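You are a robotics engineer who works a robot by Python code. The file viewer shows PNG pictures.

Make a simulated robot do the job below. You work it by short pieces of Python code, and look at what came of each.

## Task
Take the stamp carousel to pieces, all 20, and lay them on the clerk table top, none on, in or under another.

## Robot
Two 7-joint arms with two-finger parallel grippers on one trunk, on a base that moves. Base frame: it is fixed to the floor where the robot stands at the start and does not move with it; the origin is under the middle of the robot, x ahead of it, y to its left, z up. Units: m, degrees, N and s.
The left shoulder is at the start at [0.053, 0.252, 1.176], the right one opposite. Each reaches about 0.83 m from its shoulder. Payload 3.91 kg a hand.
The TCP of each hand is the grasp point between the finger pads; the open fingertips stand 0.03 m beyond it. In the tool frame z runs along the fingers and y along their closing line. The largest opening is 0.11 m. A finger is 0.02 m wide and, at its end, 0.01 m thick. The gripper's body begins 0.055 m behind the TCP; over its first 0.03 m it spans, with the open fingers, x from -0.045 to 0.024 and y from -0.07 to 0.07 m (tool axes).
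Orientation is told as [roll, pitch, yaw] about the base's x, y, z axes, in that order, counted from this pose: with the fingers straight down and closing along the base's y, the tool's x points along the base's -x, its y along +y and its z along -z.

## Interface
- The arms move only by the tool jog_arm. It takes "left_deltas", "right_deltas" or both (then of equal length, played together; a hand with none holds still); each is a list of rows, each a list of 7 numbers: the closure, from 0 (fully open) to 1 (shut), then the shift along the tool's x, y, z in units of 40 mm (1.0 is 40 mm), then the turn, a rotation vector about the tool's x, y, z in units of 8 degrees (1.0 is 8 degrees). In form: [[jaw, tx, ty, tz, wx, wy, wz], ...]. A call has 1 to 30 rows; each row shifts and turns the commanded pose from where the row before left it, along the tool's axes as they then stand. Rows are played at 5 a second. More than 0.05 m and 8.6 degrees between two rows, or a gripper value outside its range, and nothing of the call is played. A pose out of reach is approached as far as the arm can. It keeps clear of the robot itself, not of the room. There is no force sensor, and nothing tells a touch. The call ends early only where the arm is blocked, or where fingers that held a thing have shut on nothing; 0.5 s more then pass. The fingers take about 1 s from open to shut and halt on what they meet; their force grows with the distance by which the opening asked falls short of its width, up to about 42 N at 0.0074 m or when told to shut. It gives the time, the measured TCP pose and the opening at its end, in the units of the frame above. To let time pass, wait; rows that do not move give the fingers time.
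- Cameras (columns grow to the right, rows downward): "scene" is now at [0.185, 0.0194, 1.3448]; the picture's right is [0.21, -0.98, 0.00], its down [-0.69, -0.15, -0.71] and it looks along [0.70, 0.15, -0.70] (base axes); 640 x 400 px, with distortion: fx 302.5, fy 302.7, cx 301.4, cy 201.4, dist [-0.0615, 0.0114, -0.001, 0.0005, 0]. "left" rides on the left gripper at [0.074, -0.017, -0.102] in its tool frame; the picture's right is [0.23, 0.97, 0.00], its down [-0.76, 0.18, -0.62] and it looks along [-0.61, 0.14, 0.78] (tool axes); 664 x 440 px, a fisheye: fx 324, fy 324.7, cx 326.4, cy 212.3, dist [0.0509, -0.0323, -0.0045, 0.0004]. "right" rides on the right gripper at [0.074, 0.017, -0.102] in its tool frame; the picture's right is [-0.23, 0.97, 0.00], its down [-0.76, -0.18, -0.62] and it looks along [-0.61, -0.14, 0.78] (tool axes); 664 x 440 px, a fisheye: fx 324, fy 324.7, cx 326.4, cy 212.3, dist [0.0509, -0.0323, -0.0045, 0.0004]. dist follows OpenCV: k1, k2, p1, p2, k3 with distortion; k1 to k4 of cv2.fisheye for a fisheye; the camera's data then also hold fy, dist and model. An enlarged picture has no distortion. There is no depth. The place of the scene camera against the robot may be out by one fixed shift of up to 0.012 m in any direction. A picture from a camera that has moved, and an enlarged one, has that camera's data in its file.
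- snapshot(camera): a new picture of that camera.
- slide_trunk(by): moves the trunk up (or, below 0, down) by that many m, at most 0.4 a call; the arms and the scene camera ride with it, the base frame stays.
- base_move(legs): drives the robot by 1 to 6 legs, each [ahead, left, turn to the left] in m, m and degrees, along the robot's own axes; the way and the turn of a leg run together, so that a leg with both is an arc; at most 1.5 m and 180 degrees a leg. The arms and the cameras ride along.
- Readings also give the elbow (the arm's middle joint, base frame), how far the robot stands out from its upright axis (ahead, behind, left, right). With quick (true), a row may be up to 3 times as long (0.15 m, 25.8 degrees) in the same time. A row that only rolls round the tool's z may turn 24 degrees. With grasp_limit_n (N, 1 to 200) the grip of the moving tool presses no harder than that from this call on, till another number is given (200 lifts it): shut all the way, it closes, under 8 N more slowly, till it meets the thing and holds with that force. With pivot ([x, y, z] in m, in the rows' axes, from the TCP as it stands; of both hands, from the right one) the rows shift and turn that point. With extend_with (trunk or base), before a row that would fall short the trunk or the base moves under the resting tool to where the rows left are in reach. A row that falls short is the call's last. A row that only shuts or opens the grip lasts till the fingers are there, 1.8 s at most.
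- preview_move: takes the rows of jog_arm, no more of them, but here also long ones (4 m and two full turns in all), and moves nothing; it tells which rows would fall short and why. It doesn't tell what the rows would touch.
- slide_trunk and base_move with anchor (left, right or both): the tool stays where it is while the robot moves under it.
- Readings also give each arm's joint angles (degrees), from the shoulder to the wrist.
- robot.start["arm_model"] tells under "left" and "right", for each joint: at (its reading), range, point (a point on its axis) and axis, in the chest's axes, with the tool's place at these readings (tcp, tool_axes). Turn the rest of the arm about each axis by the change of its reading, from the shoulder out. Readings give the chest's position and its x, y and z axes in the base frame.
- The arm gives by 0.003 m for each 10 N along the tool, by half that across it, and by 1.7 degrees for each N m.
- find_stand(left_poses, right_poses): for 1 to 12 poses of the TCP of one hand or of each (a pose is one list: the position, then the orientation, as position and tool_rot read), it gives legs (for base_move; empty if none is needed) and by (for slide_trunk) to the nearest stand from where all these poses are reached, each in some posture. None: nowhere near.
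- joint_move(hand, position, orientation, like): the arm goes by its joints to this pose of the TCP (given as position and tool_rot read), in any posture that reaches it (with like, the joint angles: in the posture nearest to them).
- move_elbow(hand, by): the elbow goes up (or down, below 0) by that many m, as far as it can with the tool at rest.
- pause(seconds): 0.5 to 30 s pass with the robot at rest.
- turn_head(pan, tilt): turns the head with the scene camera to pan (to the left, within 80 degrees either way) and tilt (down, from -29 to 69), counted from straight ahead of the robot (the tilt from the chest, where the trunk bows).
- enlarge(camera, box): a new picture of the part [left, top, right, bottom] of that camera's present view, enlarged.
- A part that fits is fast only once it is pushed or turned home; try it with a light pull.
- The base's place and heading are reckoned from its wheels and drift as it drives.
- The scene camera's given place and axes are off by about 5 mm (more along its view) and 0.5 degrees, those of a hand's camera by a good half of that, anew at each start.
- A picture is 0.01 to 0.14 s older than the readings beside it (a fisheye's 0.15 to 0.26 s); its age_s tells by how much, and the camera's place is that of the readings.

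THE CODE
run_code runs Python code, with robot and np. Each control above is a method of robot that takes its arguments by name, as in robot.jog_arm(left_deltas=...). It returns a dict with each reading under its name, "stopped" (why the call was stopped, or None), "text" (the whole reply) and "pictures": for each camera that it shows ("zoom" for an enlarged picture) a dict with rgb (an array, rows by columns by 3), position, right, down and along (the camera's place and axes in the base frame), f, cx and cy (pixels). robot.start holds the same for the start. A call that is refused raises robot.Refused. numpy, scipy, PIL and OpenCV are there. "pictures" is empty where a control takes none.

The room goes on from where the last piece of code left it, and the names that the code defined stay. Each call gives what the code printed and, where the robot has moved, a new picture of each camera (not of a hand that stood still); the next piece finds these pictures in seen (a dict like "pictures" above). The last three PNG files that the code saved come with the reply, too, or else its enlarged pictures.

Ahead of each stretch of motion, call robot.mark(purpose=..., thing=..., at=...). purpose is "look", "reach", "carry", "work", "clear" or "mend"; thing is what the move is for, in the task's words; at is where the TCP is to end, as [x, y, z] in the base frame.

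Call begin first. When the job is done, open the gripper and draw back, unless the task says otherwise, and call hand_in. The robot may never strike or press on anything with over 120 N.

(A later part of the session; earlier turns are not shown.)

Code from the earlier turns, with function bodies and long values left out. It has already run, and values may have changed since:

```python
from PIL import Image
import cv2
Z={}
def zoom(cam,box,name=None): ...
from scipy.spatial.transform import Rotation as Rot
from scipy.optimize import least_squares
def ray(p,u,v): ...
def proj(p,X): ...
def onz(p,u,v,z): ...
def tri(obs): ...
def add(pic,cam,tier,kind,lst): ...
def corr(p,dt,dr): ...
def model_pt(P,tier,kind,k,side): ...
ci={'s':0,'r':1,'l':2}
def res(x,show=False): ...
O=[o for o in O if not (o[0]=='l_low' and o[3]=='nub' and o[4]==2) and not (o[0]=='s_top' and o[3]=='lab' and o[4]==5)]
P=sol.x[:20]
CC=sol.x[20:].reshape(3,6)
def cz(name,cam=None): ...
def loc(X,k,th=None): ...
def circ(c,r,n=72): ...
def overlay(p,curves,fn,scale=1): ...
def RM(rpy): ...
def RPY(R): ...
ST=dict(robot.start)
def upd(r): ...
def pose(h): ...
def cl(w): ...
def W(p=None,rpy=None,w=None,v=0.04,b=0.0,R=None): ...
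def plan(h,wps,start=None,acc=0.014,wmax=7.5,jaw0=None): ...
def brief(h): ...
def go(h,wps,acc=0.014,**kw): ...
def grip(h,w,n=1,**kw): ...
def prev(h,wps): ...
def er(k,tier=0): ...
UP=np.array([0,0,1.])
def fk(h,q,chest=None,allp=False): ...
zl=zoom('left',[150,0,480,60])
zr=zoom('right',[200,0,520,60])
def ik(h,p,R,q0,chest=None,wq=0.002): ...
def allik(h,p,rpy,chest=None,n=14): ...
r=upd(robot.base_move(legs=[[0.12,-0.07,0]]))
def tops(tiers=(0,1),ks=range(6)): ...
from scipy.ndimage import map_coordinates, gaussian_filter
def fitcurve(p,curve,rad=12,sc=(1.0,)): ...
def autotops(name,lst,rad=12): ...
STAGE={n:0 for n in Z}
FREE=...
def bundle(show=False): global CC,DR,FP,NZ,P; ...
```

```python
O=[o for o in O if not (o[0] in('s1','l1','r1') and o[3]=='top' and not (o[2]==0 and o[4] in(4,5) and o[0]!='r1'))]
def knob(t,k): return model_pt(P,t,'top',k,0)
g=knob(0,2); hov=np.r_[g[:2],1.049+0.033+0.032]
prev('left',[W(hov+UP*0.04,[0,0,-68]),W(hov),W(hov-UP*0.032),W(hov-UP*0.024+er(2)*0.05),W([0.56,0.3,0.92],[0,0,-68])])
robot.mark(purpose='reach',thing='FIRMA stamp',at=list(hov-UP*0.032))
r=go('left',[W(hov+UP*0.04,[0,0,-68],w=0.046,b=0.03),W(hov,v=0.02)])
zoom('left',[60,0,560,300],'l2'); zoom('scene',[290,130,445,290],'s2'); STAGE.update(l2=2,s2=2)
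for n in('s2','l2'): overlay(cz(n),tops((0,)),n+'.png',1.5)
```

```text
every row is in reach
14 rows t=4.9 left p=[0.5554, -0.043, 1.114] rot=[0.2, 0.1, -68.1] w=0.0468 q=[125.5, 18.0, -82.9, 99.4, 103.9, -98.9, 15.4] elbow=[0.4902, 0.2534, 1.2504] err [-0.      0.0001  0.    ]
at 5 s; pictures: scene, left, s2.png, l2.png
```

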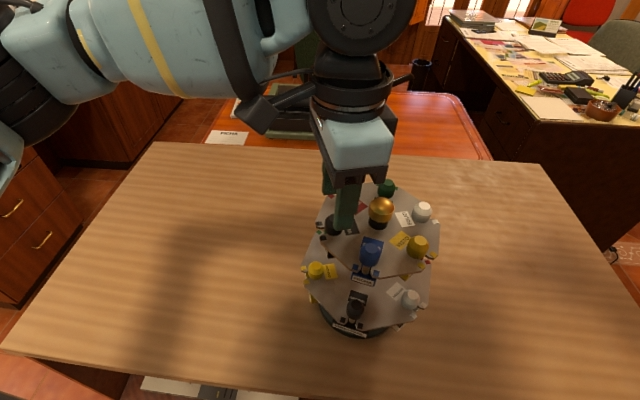

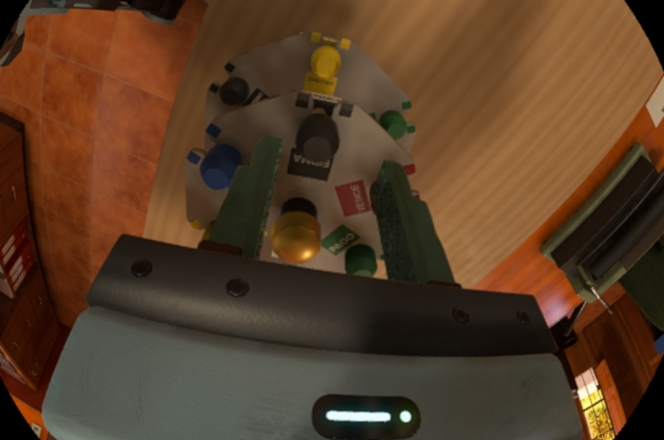

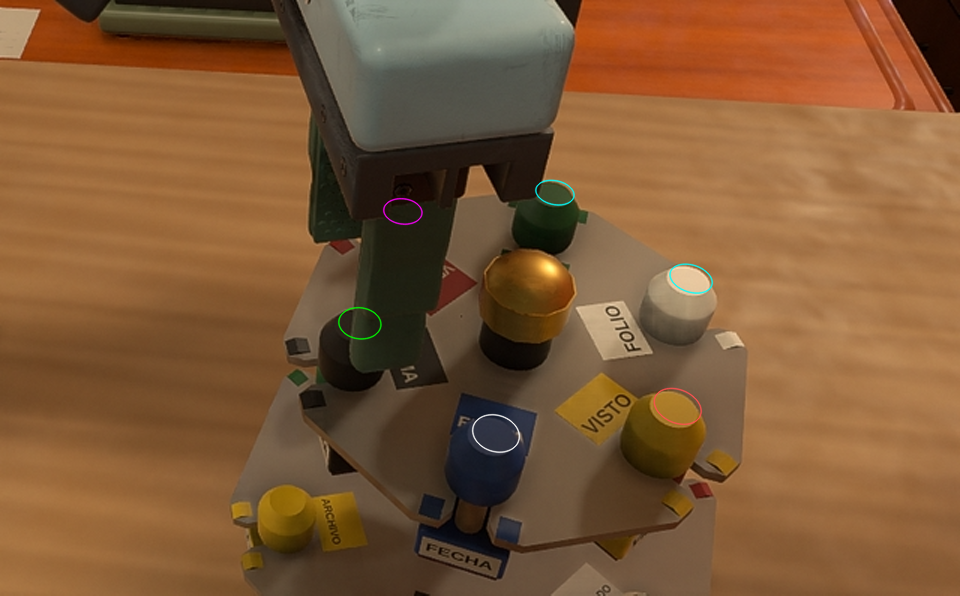

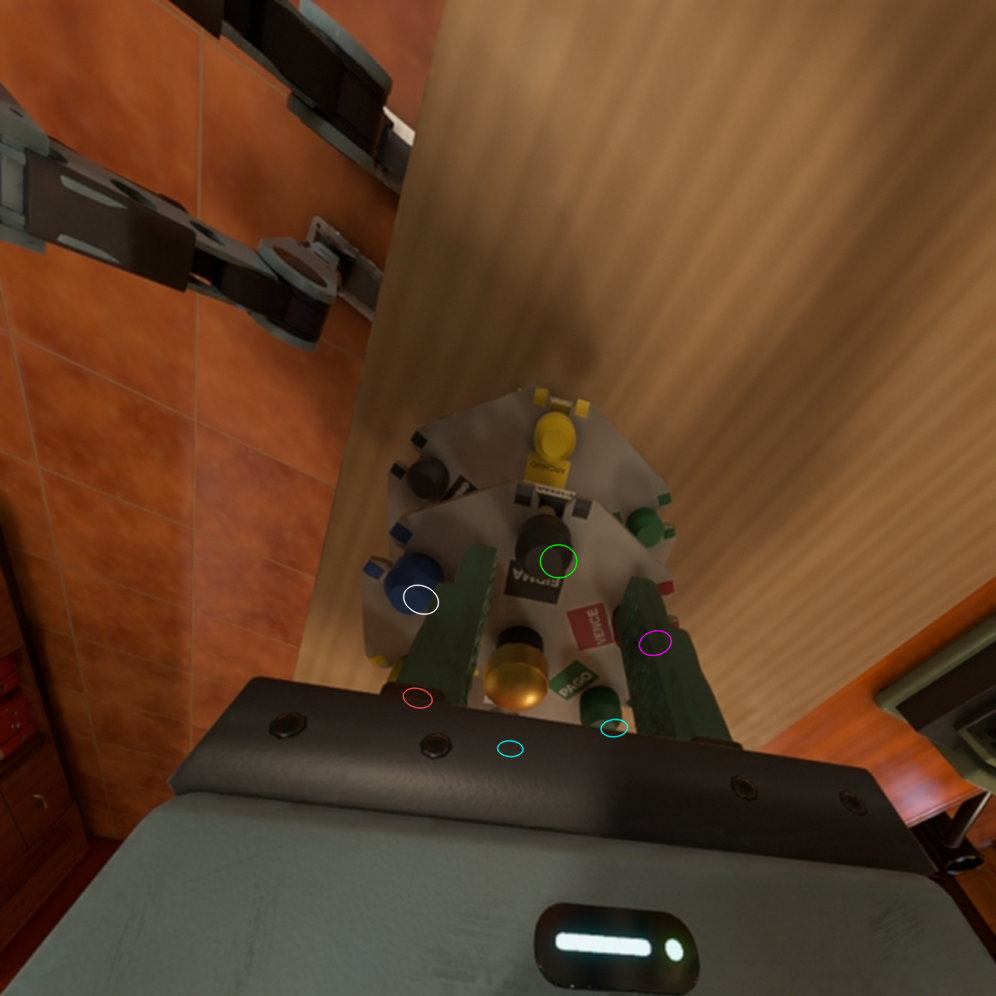

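```python
zoom('left',[185,25,420,275],'l2')
def fingers(h,w=None,zt=0.03,hw=0.0075):
    p,R=pose(h); w=ST[h+'_grip_width'] if w is None else w; out=[]
    for s in(-1,1):
        out.append(np.array([p+R@np.array([x,s*w/2,z]) for x,z in[(0.01,-0.02),(hw,zt),(-hw,zt),(-0.01,-0.02)]]))
    return out
overlay(Z['l2'],fingers('left'),'l2.png',2)
zoom('scene',[300,165,400,245],'s2')
overlay(cz('s2'),fingers('left'),'s2.png',2)
```

```text
at 5 s; pictures: l2.png, s2.png
```

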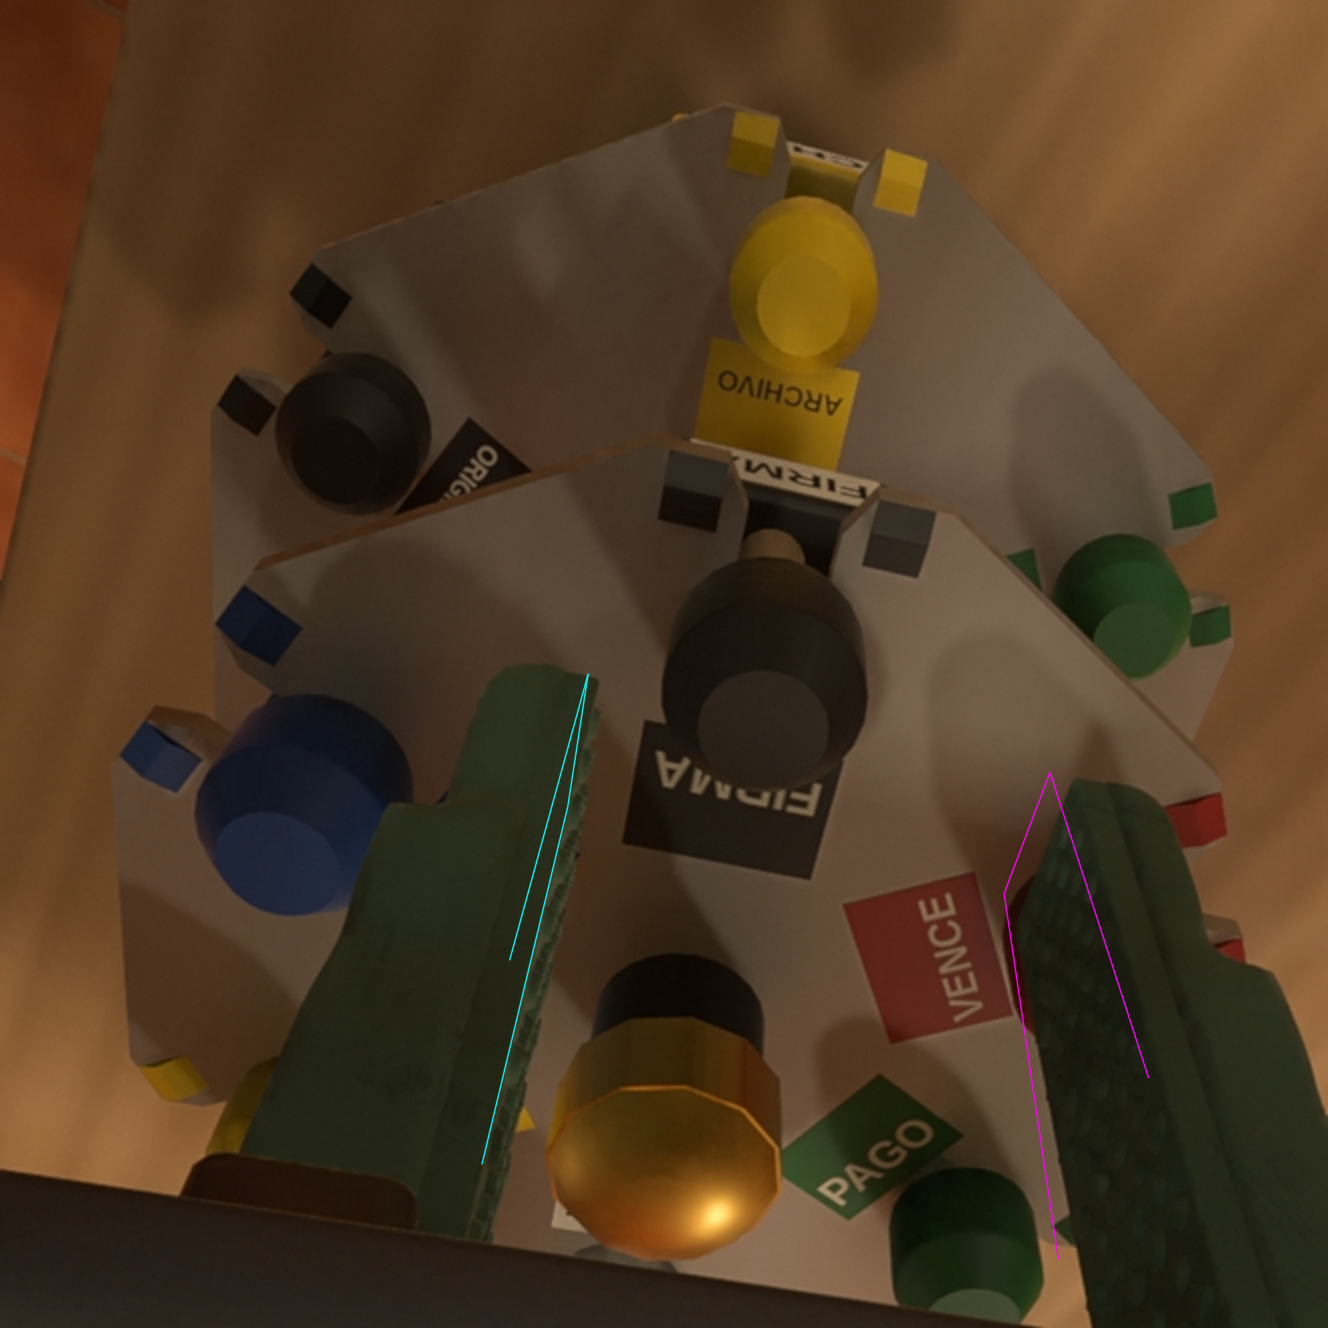

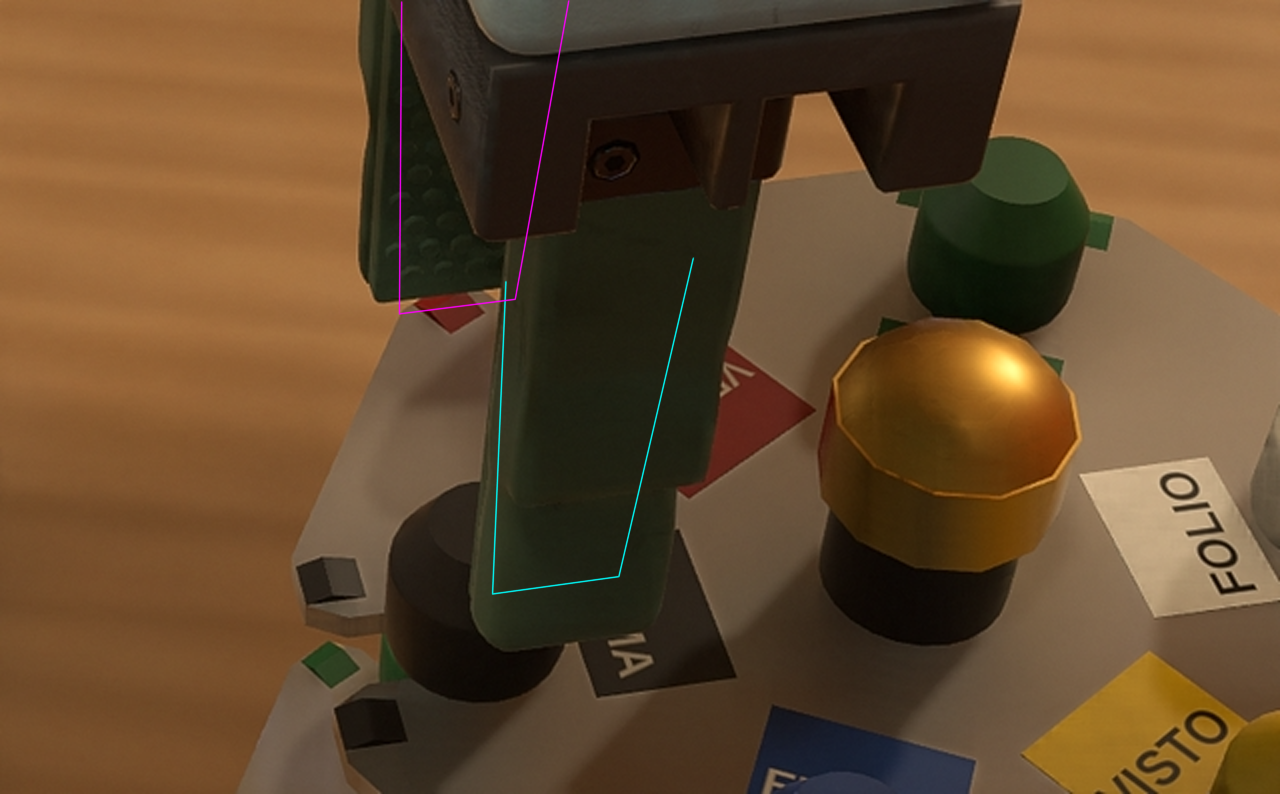

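```python
def add2(pic,tier,kind,lst,s=2): add(pic,pic[0],tier,kind,[(k,sd,(u+.5)/s-.5,(v+.5)/s-.5) for k,sd,u,v in lst])
add2('l2',0,'top',[(2,0,763,730),(3,0,277,863)])
add2('l2',0,'nub',[(2,1,694,490),(2,-1,900,538),(3,-1,258,625),(3,1,161,755),(4,-1,175,1080)])
add2('l2',0,'lab',[(2,1,622,843),(2,-1,811,879),(1,1,843,905),(1,-1,890,1043),(0,1,881,1074)])
add2('l2',1,'top',[(2,0,803,305),(3,0,336,458),(1,0,1137,640)])
add2('l2',1,'nub',[(2,1,753,144),(2,-1,901,182),(3,-1,321,295),(3,1,247,405),(1,1,1192,507)])
bundle(True)
overlay(cz('l2'),fingers('left',hw=0.01)+tops(),'l2.png',1.5)
overlay(cz('s2'),fingers('left',hw=0.01)+tops((0,)),'s2.png',1.5)
print(knob(0,2))
```

```text
s_top 0 top 4 0 [-3.1 -2.4]
s_top 0 lab 1 1 [ 4.  -0.2]
s_top 0 lab 2 -1 [ 2.8 -0.9]
s1 0 lab 5 -1 [-2.9  0.6]
s1 0 lab 1 1 [-3.1  0.2]
P [ 0.5731 -0.0969 -0.1433  0.0588  1.0706  0.0751  0.0119  1.0495 -0.1439
  0.0793  0.9719  0.0955  0.0119  0.9506  0.0279  0.0126  1.0496] 
sd [0.0013 0.0011 0.0043 0.0004 0.0026 0.0005 0.0001 0.0027 0.0044 0.0005
 0.0029 0.0006 0.0001 0.003  0.0002 0.0001 0.0027] 
CC [[ 0.0012  0.0022 -0.0035]
 [ 0.0017 -0.0024 -0.0017]
 [ 0.0014 -0.0028 -0.0015]] [[-0.3824 -0.3805  0.1325]
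 [ 0.0218  0.222  -0.146 ]
 [-0.0701 -0.1823  0.1257]] 
drift [ 0.0013 -0.0002 -0.0048] free [0.3537 0.4771 0.8416] cost 55.90438945645422 318
[ 0.5512 -0.0423  1.0706]
at 5 s; pictures: l2.png, s2.png
```

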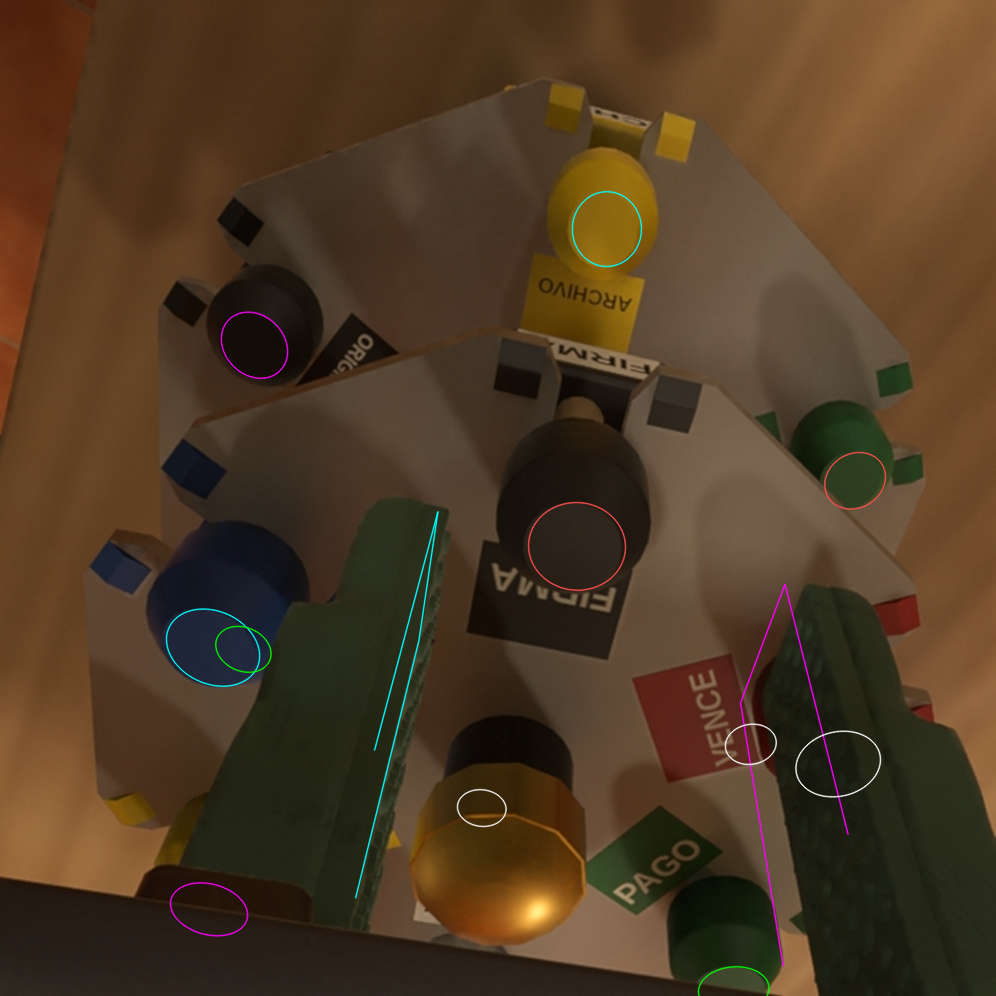

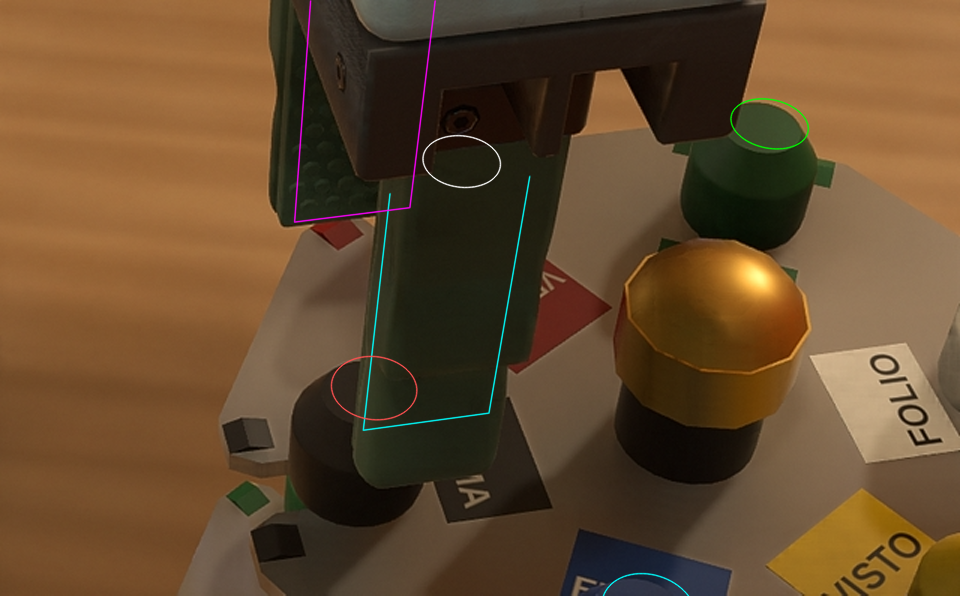

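```python
p,R=pose('left')
def tool_onz(pic,h,u,v,zt):
    p,R=pose(h); o,d=ray(pic,u,v); o=R.T@(o-p); d=R.T@d; return o+d*(zt-o[2])/d[2]
for pic in (Z['l2'],cz('l2')):
    print([tool_onz(pic,'left',u/2,v/2,0.03) for u,v in[(1072,782),(1015,930),(598,680)]])
    X=onz(pic,763/2,730/2,1.0706); print('knob',X,R.T@(X-p))
zoom('left',[235,115,435,245],'l2b')
im=Z['l2b']['rgb']; Image.fromarray(np.clip((im/255.)**0.6*300,0,255).astype(np.uint8)).resize((1328,1328),Image.BICUBIC).save('a.png')
```

```text
[array([0.0069, 0.026 , 0.03  ]), array([-0.0119,  0.0262,  0.03  ]), array([ 0.007 , -0.0223,  0.03  ])]
knob [ 0.5519 -0.0459  1.0706] [-0.0014 -0.0045  0.0434]
[array([0.0102, 0.0261, 0.03  ]), array([-0.0085,  0.0262,  0.03  ]), array([ 0.0105, -0.022 ,  0.03  ])]
knob [ 0.5508 -0.0427  1.0706] [ 0.0019 -0.0043  0.0434]
at 5 s; pictures: a.png
```

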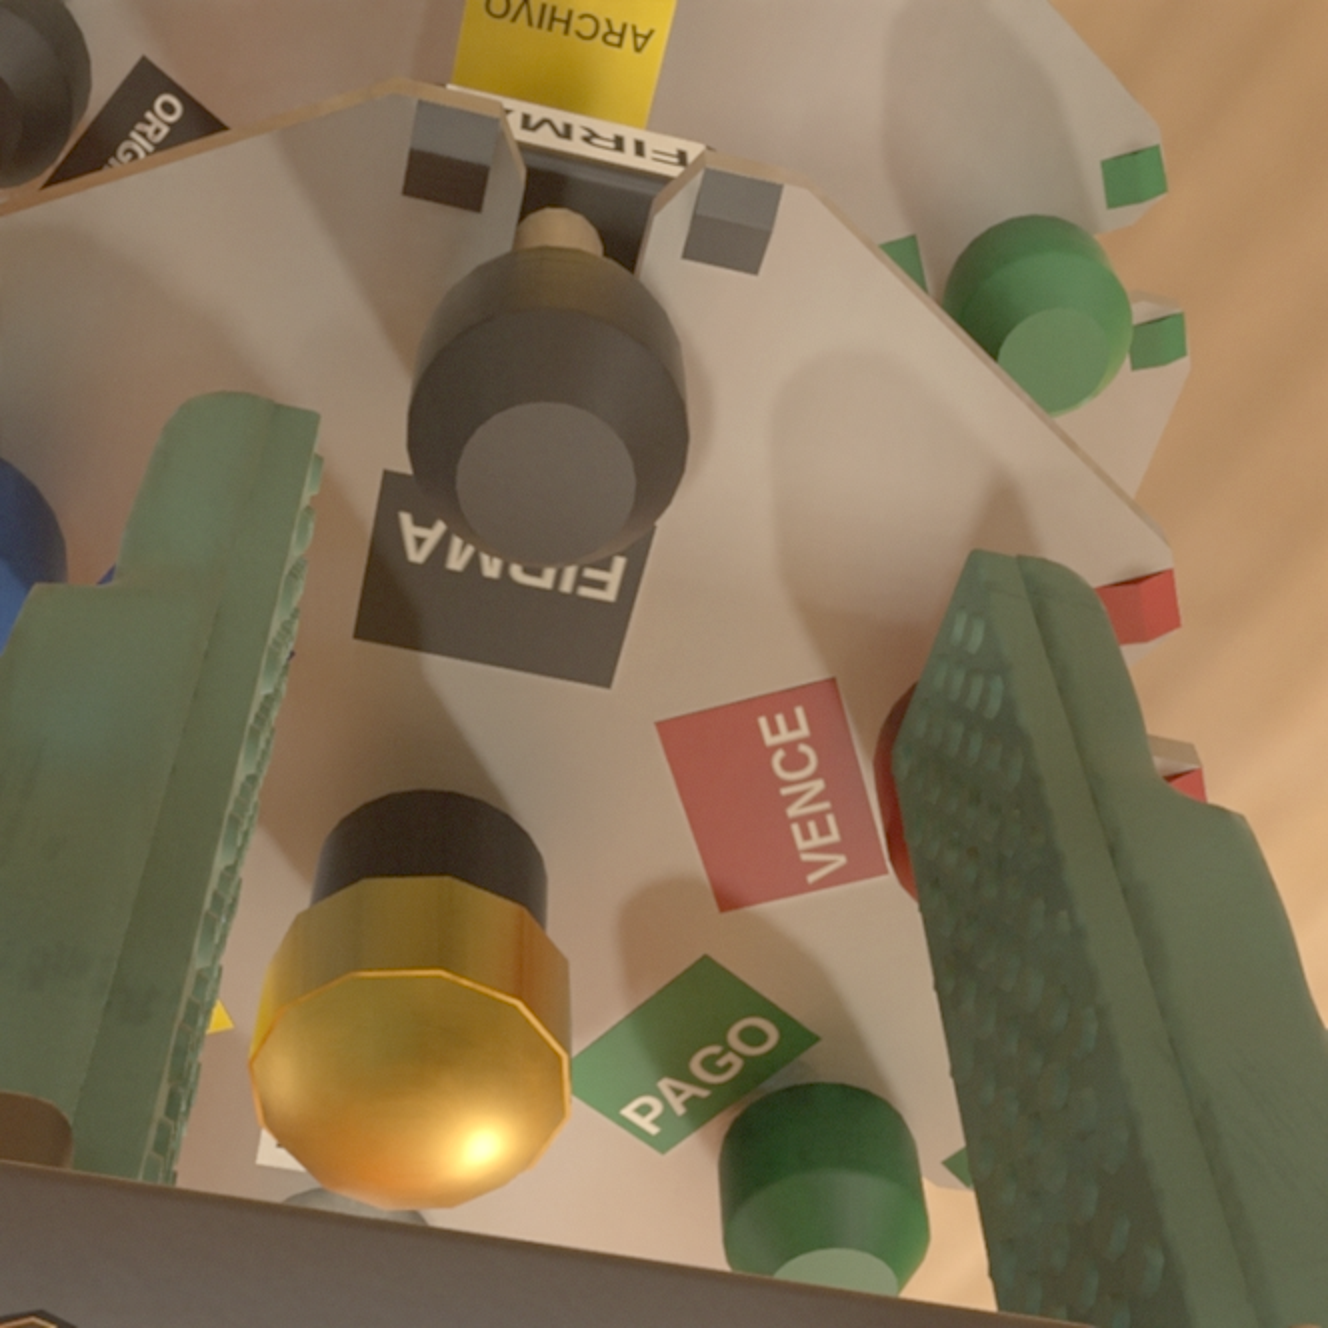

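```python
TP={'l2':pose('left')}
FING=[('l2',[0.0095,0.0239,0.03],1072/2,782/2),('l2',[-0.0095,0.0239,0.03],1015/2,930/2),('l2',[0.0095,-0.0239,0.03],598/2,680/2)]
def bundle(show=False):
    global P,CC,NZ,DR,FP
    views=sorted({(o[0][0],STAGE[o[0]]) for o in O}|{(n[0],STAGE[n]) for ob,_ in FREE for n,_,_ in ob})
    names=sorted({o[0] for o in O}|{n for ob,_ in FREE for n,_,_ in ob})
    F0=np.concatenate([tri([(Z[n],u,v) for n,u,v in ob])[0] for ob,_ in FREE])
    def unpack(x): return x[:17],x[17:35].reshape(3,6),x[35:38],x[38:38+6*len(views)].reshape(-1,6),x[38+6*len(views):].reshape(-1,3)
    def f(x,show=False):
        Pp,C,D,N,F=unpack(x); cams={}
        for n in names:
            c=C[ci[n[0]]]+N[views.index((n[0],STAGE[n]))]; q=corr(Z[n],c[:3],c[3:])
            if STAGE[n]==0:
                Rz=Rot.from_rotvec([0,0,D[2]]).as_matrix()
                q['position']=Rz@q['position']+[D[0],D[1],0]
                for a in('right','down','along'): q[a]=Rz@q[a]
            cams[n]=q
        out=[]
        for pic,cam,tier,kind,k,side,u,v in O:
            e=proj(cams[pic],model_pt(Pp,tier,kind,k,side))-[u,v]; out+=list(e/(2 if kind=='top' else 1.0))
            if show and np.abs(e).max()>3: print(pic,tier,kind,k,side,e.round(1))
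        for (ob,z),X in zip(FREE,F):
            for n,u,v in ob: out+=list((proj(cams[n],X)-[u,v])/(3 if z is None else 1))
            if z is not None: out.append((X[2]-z)/0.002)
        for n,X,u,v in FING:
            c=C[ci[n[0]]]; e=proj(corr(Z[n],c[:3],c[3:]),TP[n][0]+TP[n][1]@np.array(X))-[u,v]; out+=list(e/3)
            if show: print('finger',n,e)
        out+=list(C[0,:3]/0.008)+list(C[0,3:]/np.radians(.5))
        for i in (1,2): out+=list(C[i,:3]/0.003)+list(C[i,3:]/np.radians(.3))
        out+=list(D/[0.004,0.004,0.005])+list((N[:,:3]/0.0008).ravel())+list((N[:,3:]/np.radians(0.1)).ravel())
        return np.array(out)
    s=least_squares(f,np.r_[P[:17],CC.ravel(),np.zeros(3+6*len(views)),F0],loss='soft_l1',f_scale=2,x_scale='jac')
    P,CC,DR,N,FP=unpack(s.x); NZ=dict(zip(views,N)); f(s.x,show)
    sd=np.sqrt(np.diag(np.linalg.inv(s.jac.T@s.jac)))
    print('P',P,'\nsd',sd[:17],'\nCC',CC[:,:3],np.degrees(CC[:,3:]),'\ndrift',DR,'free',FP[0],'cost',s.cost,len(s.fun))
    print({k:(v[:3]*1000).round(1) for k,v in NZ.items()})
bundle(True); print(knob(0,2),R.T@(knob(0,2)-p))
X=onz(cz('l2'),763/2,730/2,P[4]); print('knob',X,R.T@(X-p))
```

```text
s_top 0 top 4 0 [-3.1 -2.5]
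s_top 0 lab 1 1 [ 3.8 -0.2]
s1 0 lab 1 1 [-3.   0.2]
finger l2 [-0.9373 -1.1019]
finger l2 [-1.4833  0.3234]
finger l2 [-0.0777  0.8827]
P [ 0.572  -0.098  -0.1443  0.0586  1.0716  0.0747  0.0118  1.0506 -0.1451
  0.0789  0.9734  0.0949  0.0119  0.9522  0.0278  0.0125  1.0506] 
sd [0.0012 0.001  0.0037 0.0004 0.0017 0.0004 0.0001 0.0018 0.0038 0.0005
 0.0021 0.0005 0.0001 0.0021 0.0002 0.0001 0.0018] 
CC [[ 0.0025  0.0022 -0.0027]
 [ 0.0017 -0.003  -0.0012]
 [-0.0007 -0.0026 -0.0011]] [[-0.3784 -0.3458  0.1969]
 [ 0.0329  0.155  -0.0907]
 [-0.0538 -0.2055  0.2058]] 
drift [ 0.0016 -0.0005 -0.0046] free [0.3548 0.4743 0.8428] cost 61.81017180386024 324
{('l', 0): array([ 0. , -0. ,  0.1]), ('l', 1): array([-0.1, -0.8, -0.4]), ('l', 2): array([1. , 0.6, 0.1]), ('r', 0): array([-0.1,  0. ,  0.5]), ('r', 1): array([ 0.2, -0.2, -0.6]), ('s', 0): array([-0.1,  0.2, -0.1]), ('s', 1): array([ 0.2, -0.1,  0.1])}
[ 0.5503 -0.0436  1.0716] [ 0.0013 -0.0051  0.0424]
knob [ 0.549  -0.0437  1.0716] [ 0.0016 -0.0063  0.0424]
at 5 s; pictures: none, as the robot has not moved
```

```python
g=np.array([0.5494,-0.0437,1.0835])
robot.mark(purpose='reach',thing='FIRMA stamp',at=list(g))
go('left',[W(g+UP*0.02,v=0.015,b=0.008),W(g,v=0.012)])
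grip('left',0,grasp_limit_n=18)
zoom('left',[235,85,435,245],'l3'); zoom('scene',[300,175,400,265],'s3')
```

```text
4 rows t=6.1 left p=[0.5493, -0.0429, 1.086] rot=[0.3, 0.1, -68.1] w=0.0468 q=[123.2, 18.7, -85.4, 102.4, 101.5, -95.7, 16.9] elbow=[0.4932, 0.2579, 1.2402] err [-0.0001  0.0008  0.0025]
grip left 0.0213 [0.5491, -0.0428, 1.0858] None
at 8 s; pictures: scene, left, 058_zoom.png, 059_zoom.png
```

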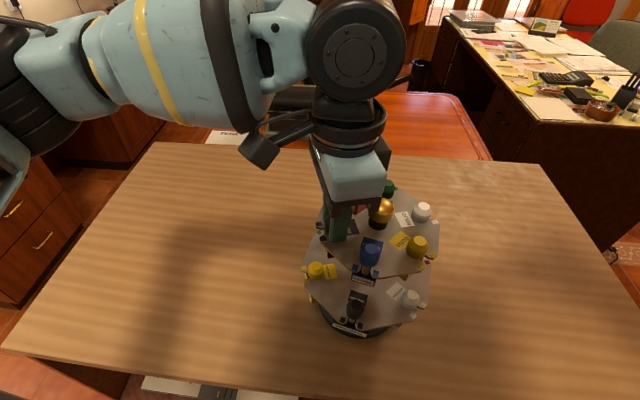

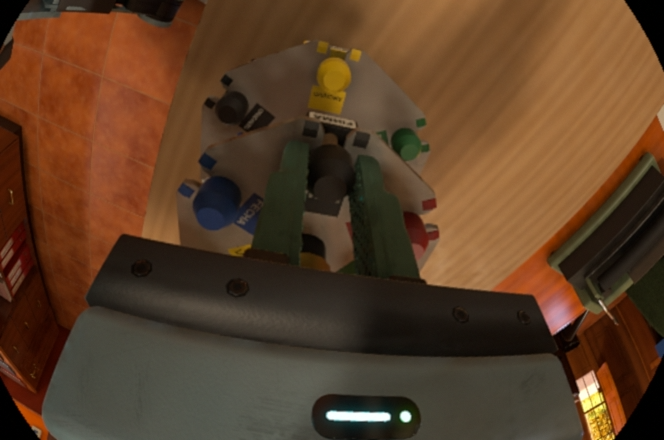

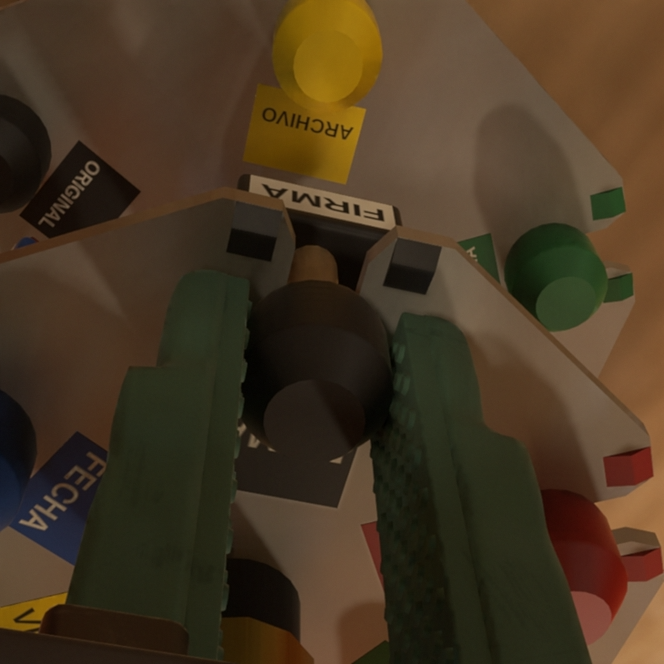

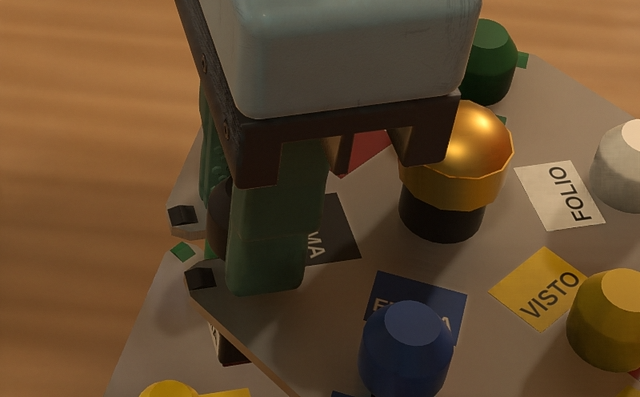

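```python
def plate(t,dz=0):
    out=[]; zt=P[7+6*t]
    for k in range(6):
        e=er(k,t); tt=np.cross(UP,e)
        for s in(-1,1):
            c=model_pt(P,t,'nub',k,s)+UP*dz; out.append(np.array([c+a*0.004*e+b*0.0035*tt for a,b in[(1,1),(1,-1),(-1,-1),(-1,1),(1,1)]]))
    return out
def bright(p,g=0.6):
    q=dict(p); q['rgb']=np.clip((p['rgb']/255.)**g*280,0,255).astype(np.uint8); return q
kk=knob(0,2)
overlay(bright(cz('l3')),fingers('left',hw=0.0095)+tops()+plate(0)+[circ(kk-UP*0.0215,0.012)],'a.png',1.5)
overlay(bright(cz('s3')),fingers('left',hw=0.0095)+fingers('left',w=0.0213+0.02,hw=0.0095)+tops((0,))+plate(0),'b.png',2)
print(ST['text'])
```

```text
time: 8.2
left_position: [0.5491, -0.0428, 1.0858]
left_tool_rot: [0.2, 0.1, -68.1]
left_grip_width: 0.0213
left_joint angles: [123.2, 18.7, -85.3, 102.4, 101.5, -95.7, 16.9]
left_elbow: [0.4932, 0.2579, 1.2402]
right_position: [0.4983, -0.279, 1.3239]
right_tool_rot: [0.0, 0.0, -0.2]
right_grip_width: 0.1098
right_joint angles: [4.6, 146.7, 52.4, 96.7, -34.6, 97.6, -133.3]
right_elbow: [0.2767, -0.4861, 1.4465]
left joints allow a turn about the tool's z of: [190.0, -160.0]
trunk travel left (down, up): [-0.436, 0.079]
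robot x, y, heading: [0.1255, -0.0695, -0.4]
stands out: [0.49, 0.28, 0.387, 0.495]
chest position: [0.1547, -0.0703, 1.185]
chest axes: [[0.9235, -0.0036, -0.3836], [0.0039, 1.0, 0.0], [0.3836, -0.0015, 0.9235]]
head pan, tilt: [12.1, 44.7]
at 8 s; pictures: a.png, b.png
```

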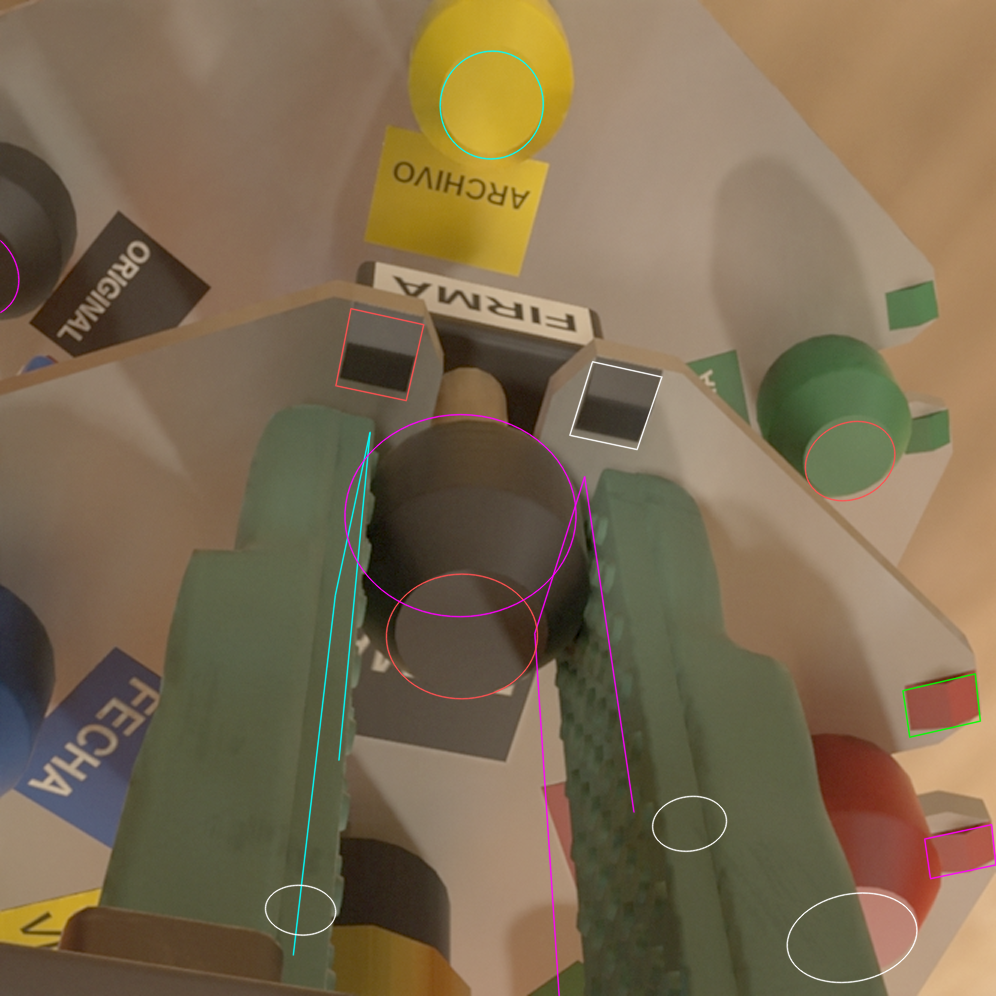

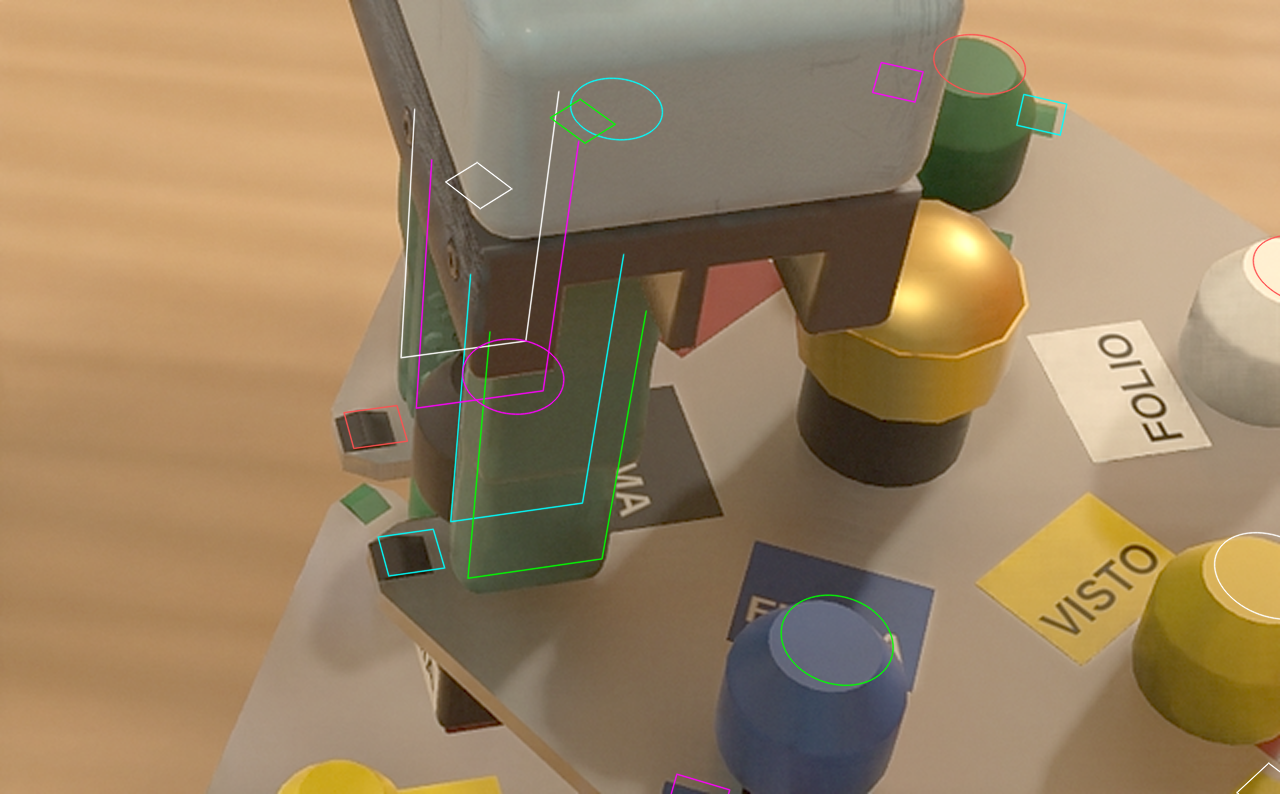

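```python
p,R=pose('left'); place=np.array([0.74,0.30,0.923])
prev('left',[W(p+UP*0.01+er(2)*0.05),W(place+UP*0.1),W(place)])
robot.mark(purpose='carry',thing='FIRMA stamp',at=list(place))
go('left',[W(p+UP*0.010,v=0.008,b=0.003),W(p+UP*0.010+er(2)*0.05,v=0.012)])
zoom('left',[215,60,455,245],'l4'); zoom('scene',[260,165,400,275],'s4')
```

```text
every row is in reach
7 rows t=10.0 left p=[0.5298, 0.003, 1.0951] rot=[0.2, 0.1, -68.1] w=0.0213 q=[123.5, 26.8, -83.2, 110.9, 103.4, -97.4, 17.7] elbow=[0.479, 0.3028, 1.242] err [-0.0008 -0.0006 -0.0007]
at 10 s; pictures: scene, left, 063_zoom.png, 064_zoom.png
```

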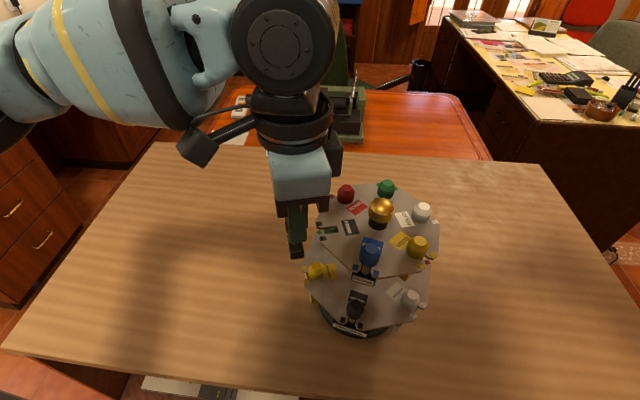

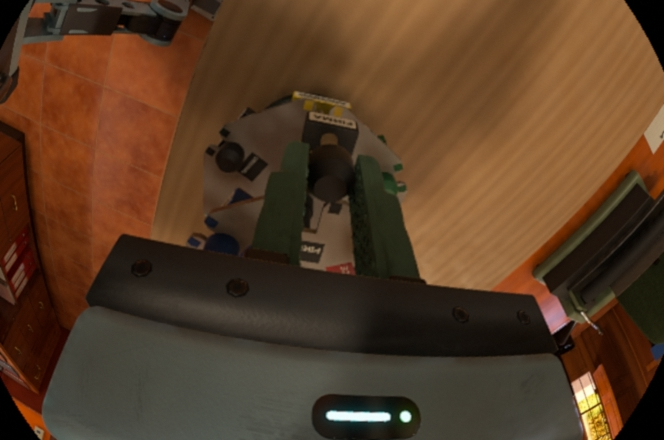

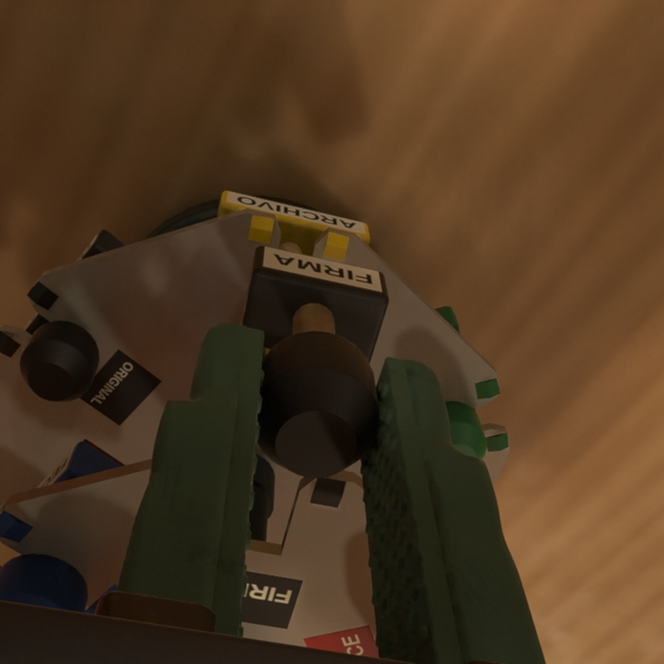

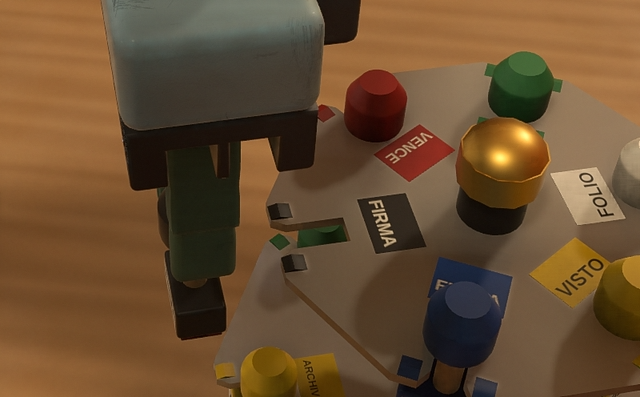

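```python
p,R=pose('left')
go('left',[W(p+er(2)*0.04,b=0.04),W(place+UP*0.08,b=0.05),W(place+UP*0.015,v=0.02)])
def ortho(p,xr,yr,z,res=0.001):
    xs=np.arange(xr[1],xr[0],-res); ys=np.arange(yr[1],yr[0],-res); X,Y=np.meshgrid(xs,ys,indexing='ij')
    uv=proj(p,np.stack([X.ravel(),Y.ravel(),np.full(X.size,z)],1)).reshape(X.shape+(2,)).astype(np.float32)
    return cv2.remap(p['rgb'],uv[...,0],uv[...,1],cv2.INTER_LINEAR)
def zoomat(cam,X,half,name=None):
    p=robot.snapshot(camera=cam)['pictures'][cam]; u,v=proj(p,X); H,Wd=p['rgb'].shape[:2]
    hx,hy=(half,half) if np.isscalar(half) else half
    z=zoom(cam,[int(max(0,u-hx)),int(max(0,v-hy)),int(min(Wd,u+hx)),int(min(H,v+hy))],name); return cz(z,cam[0])
a=zoomat('scene',place-UP*0.06,35,'s5'); b=zoomat('left',place-UP*0.06,90,'l5')
```

```text
15 rows t=13.4 left p=[0.74, 0.3007, 0.9366] rot=[0.2, 0.1, -68.1] w=0.0213 q=[107.9, 41.6, -90.0, 61.8, 88.2, -85.4, -47.6] elbow=[0.4425, 0.3771, 1.1507] err [ 0.      0.0007 -0.0014]
at 13 s; pictures: scene, left, 068_zoom.png, 070_zoom.png
```

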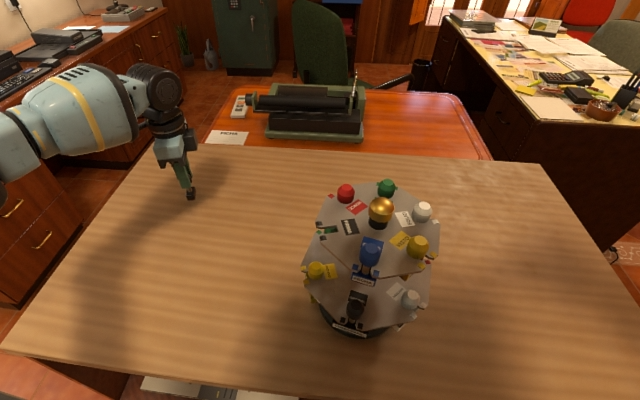

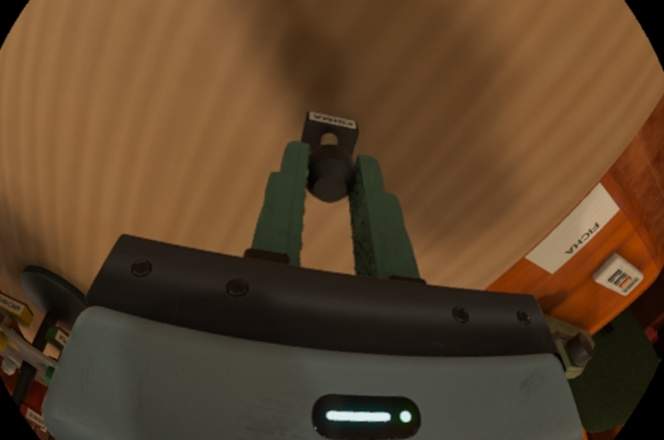

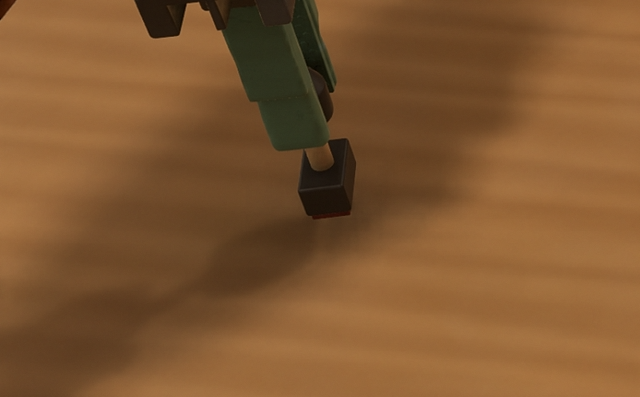

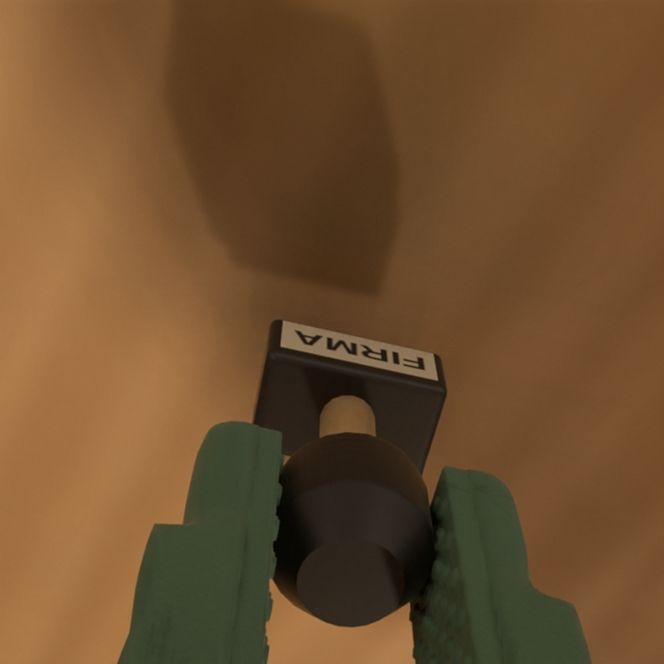

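```python
def snap(cam): return cz(robot.snapshot(camera=cam)['pictures'][cam],cam[0])
def sweep(pa,pb,xr,yr,zs):
    out=[]
    for z in zs:
        ims=[]
        for p in(pa,pb):
            g=np.log(ortho(p,xr,yr,z).astype(float).mean(2)+5); g=gaussian_filter(g,1.5)-gaussian_filter(g,7); g=g[7:-7,7:-7]; ims.append((g-g.mean())/g.std())
        out.append((ims[0]*ims[1]).mean())
    out=np.array(out); print('best z',zs[out.argmax()].round(4),out.max().round(2)); return out
L=snap('left'); Sz=cz(zoom('scene',[90,160,300,300]),'s'); Rr=snap('right')
zs=np.arange(0.825,0.86,0.001)
for xr,yr in [((0.56,0.68),(0.28,0.38)),((0.52,0.66),(0.15,0.28)),((0.80,0.9),(0.28,0.40))]:
    print(sweep(L,Sz,xr,yr,zs).round(2))
p,R=pose('left')
def tbox(h,hx,hy,z,x0=0):
    p,R=pose(h); return np.array([p+R@np.array([x0+a*hx,b*hy,z]) for a,b in[(1,1),(1,-1),(-1,-1),(-1,1),(1,1)]])
overlay(a,[tbox('left',0.01,0.018,0.061,0.001),tbox('left',0.01,0.018,0.079,0.001),tbox('left',0.008,0.016,0.082,0.001)]+fingers('left',w=0.0413,hw=0.0095),'a.png',2)
overlay(b,[tbox('left',0.01,0.018,0.061,0.001),tbox('left',0.01,0.018,0.079,0.001)],'b.png',1.5)
overlay(bright(cz('s4')),[x-p+[0.5298, 0.003, 1.0951] for x in [tbox('left',0.01,0.018,0.061,0.001),tbox('left',0.01,0.018,0.079,0.001),tbox('left',0.008,0.016,0.082,0.001)]+fingers('left',w=0.0413,hw=0.0095)],'c.png',2)
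```

```text
best z 0.86 -0.01
[-0.02 -0.02 -0.02 -0.02 -0.02 -0.03 -0.03 -0.03 -0.03 -0.03 -0.03 -0.03
 -0.03 -0.03 -0.03 -0.03 -0.02 -0.02 -0.02 -0.02 -0.02 -0.02 -0.02 -0.02
 -0.02 -0.03 -0.03 -0.03 -0.03 -0.03 -0.03 -0.03 -0.03 -0.02 -0.02 -0.01]
best z 0.847 0.99
[ 0.71  0.61  0.47  0.3   0.09 -0.13 -0.34 -0.54 -0.7  -0.82 -0.88 -0.89
 -0.84 -0.72 -0.56 -0.35 -0.11  0.16  0.42  0.65  0.84  0.96  0.99  0.92
  0.76  0.54  0.27 -0.01 -0.29 -0.53 -0.72 -0.84 -0.88 -0.84 -0.71 -0.52]
best z 0.844 0.21
[-0.03 -0.03 -0.03 -0.03 -0.02 -0.02 -0.01 -0.    0.01  0.01  0.03  0.04
  0.06  0.09  0.12  0.14  0.17  0.19  0.2   0.21  0.19  0.18  0.15  0.13
  0.1   0.08  0.07  0.06  0.06  0.07  0.07  0.08  0.08  0.08  0.07  0.06]
at 13 s; pictures: a.png, b.png, c.png
```

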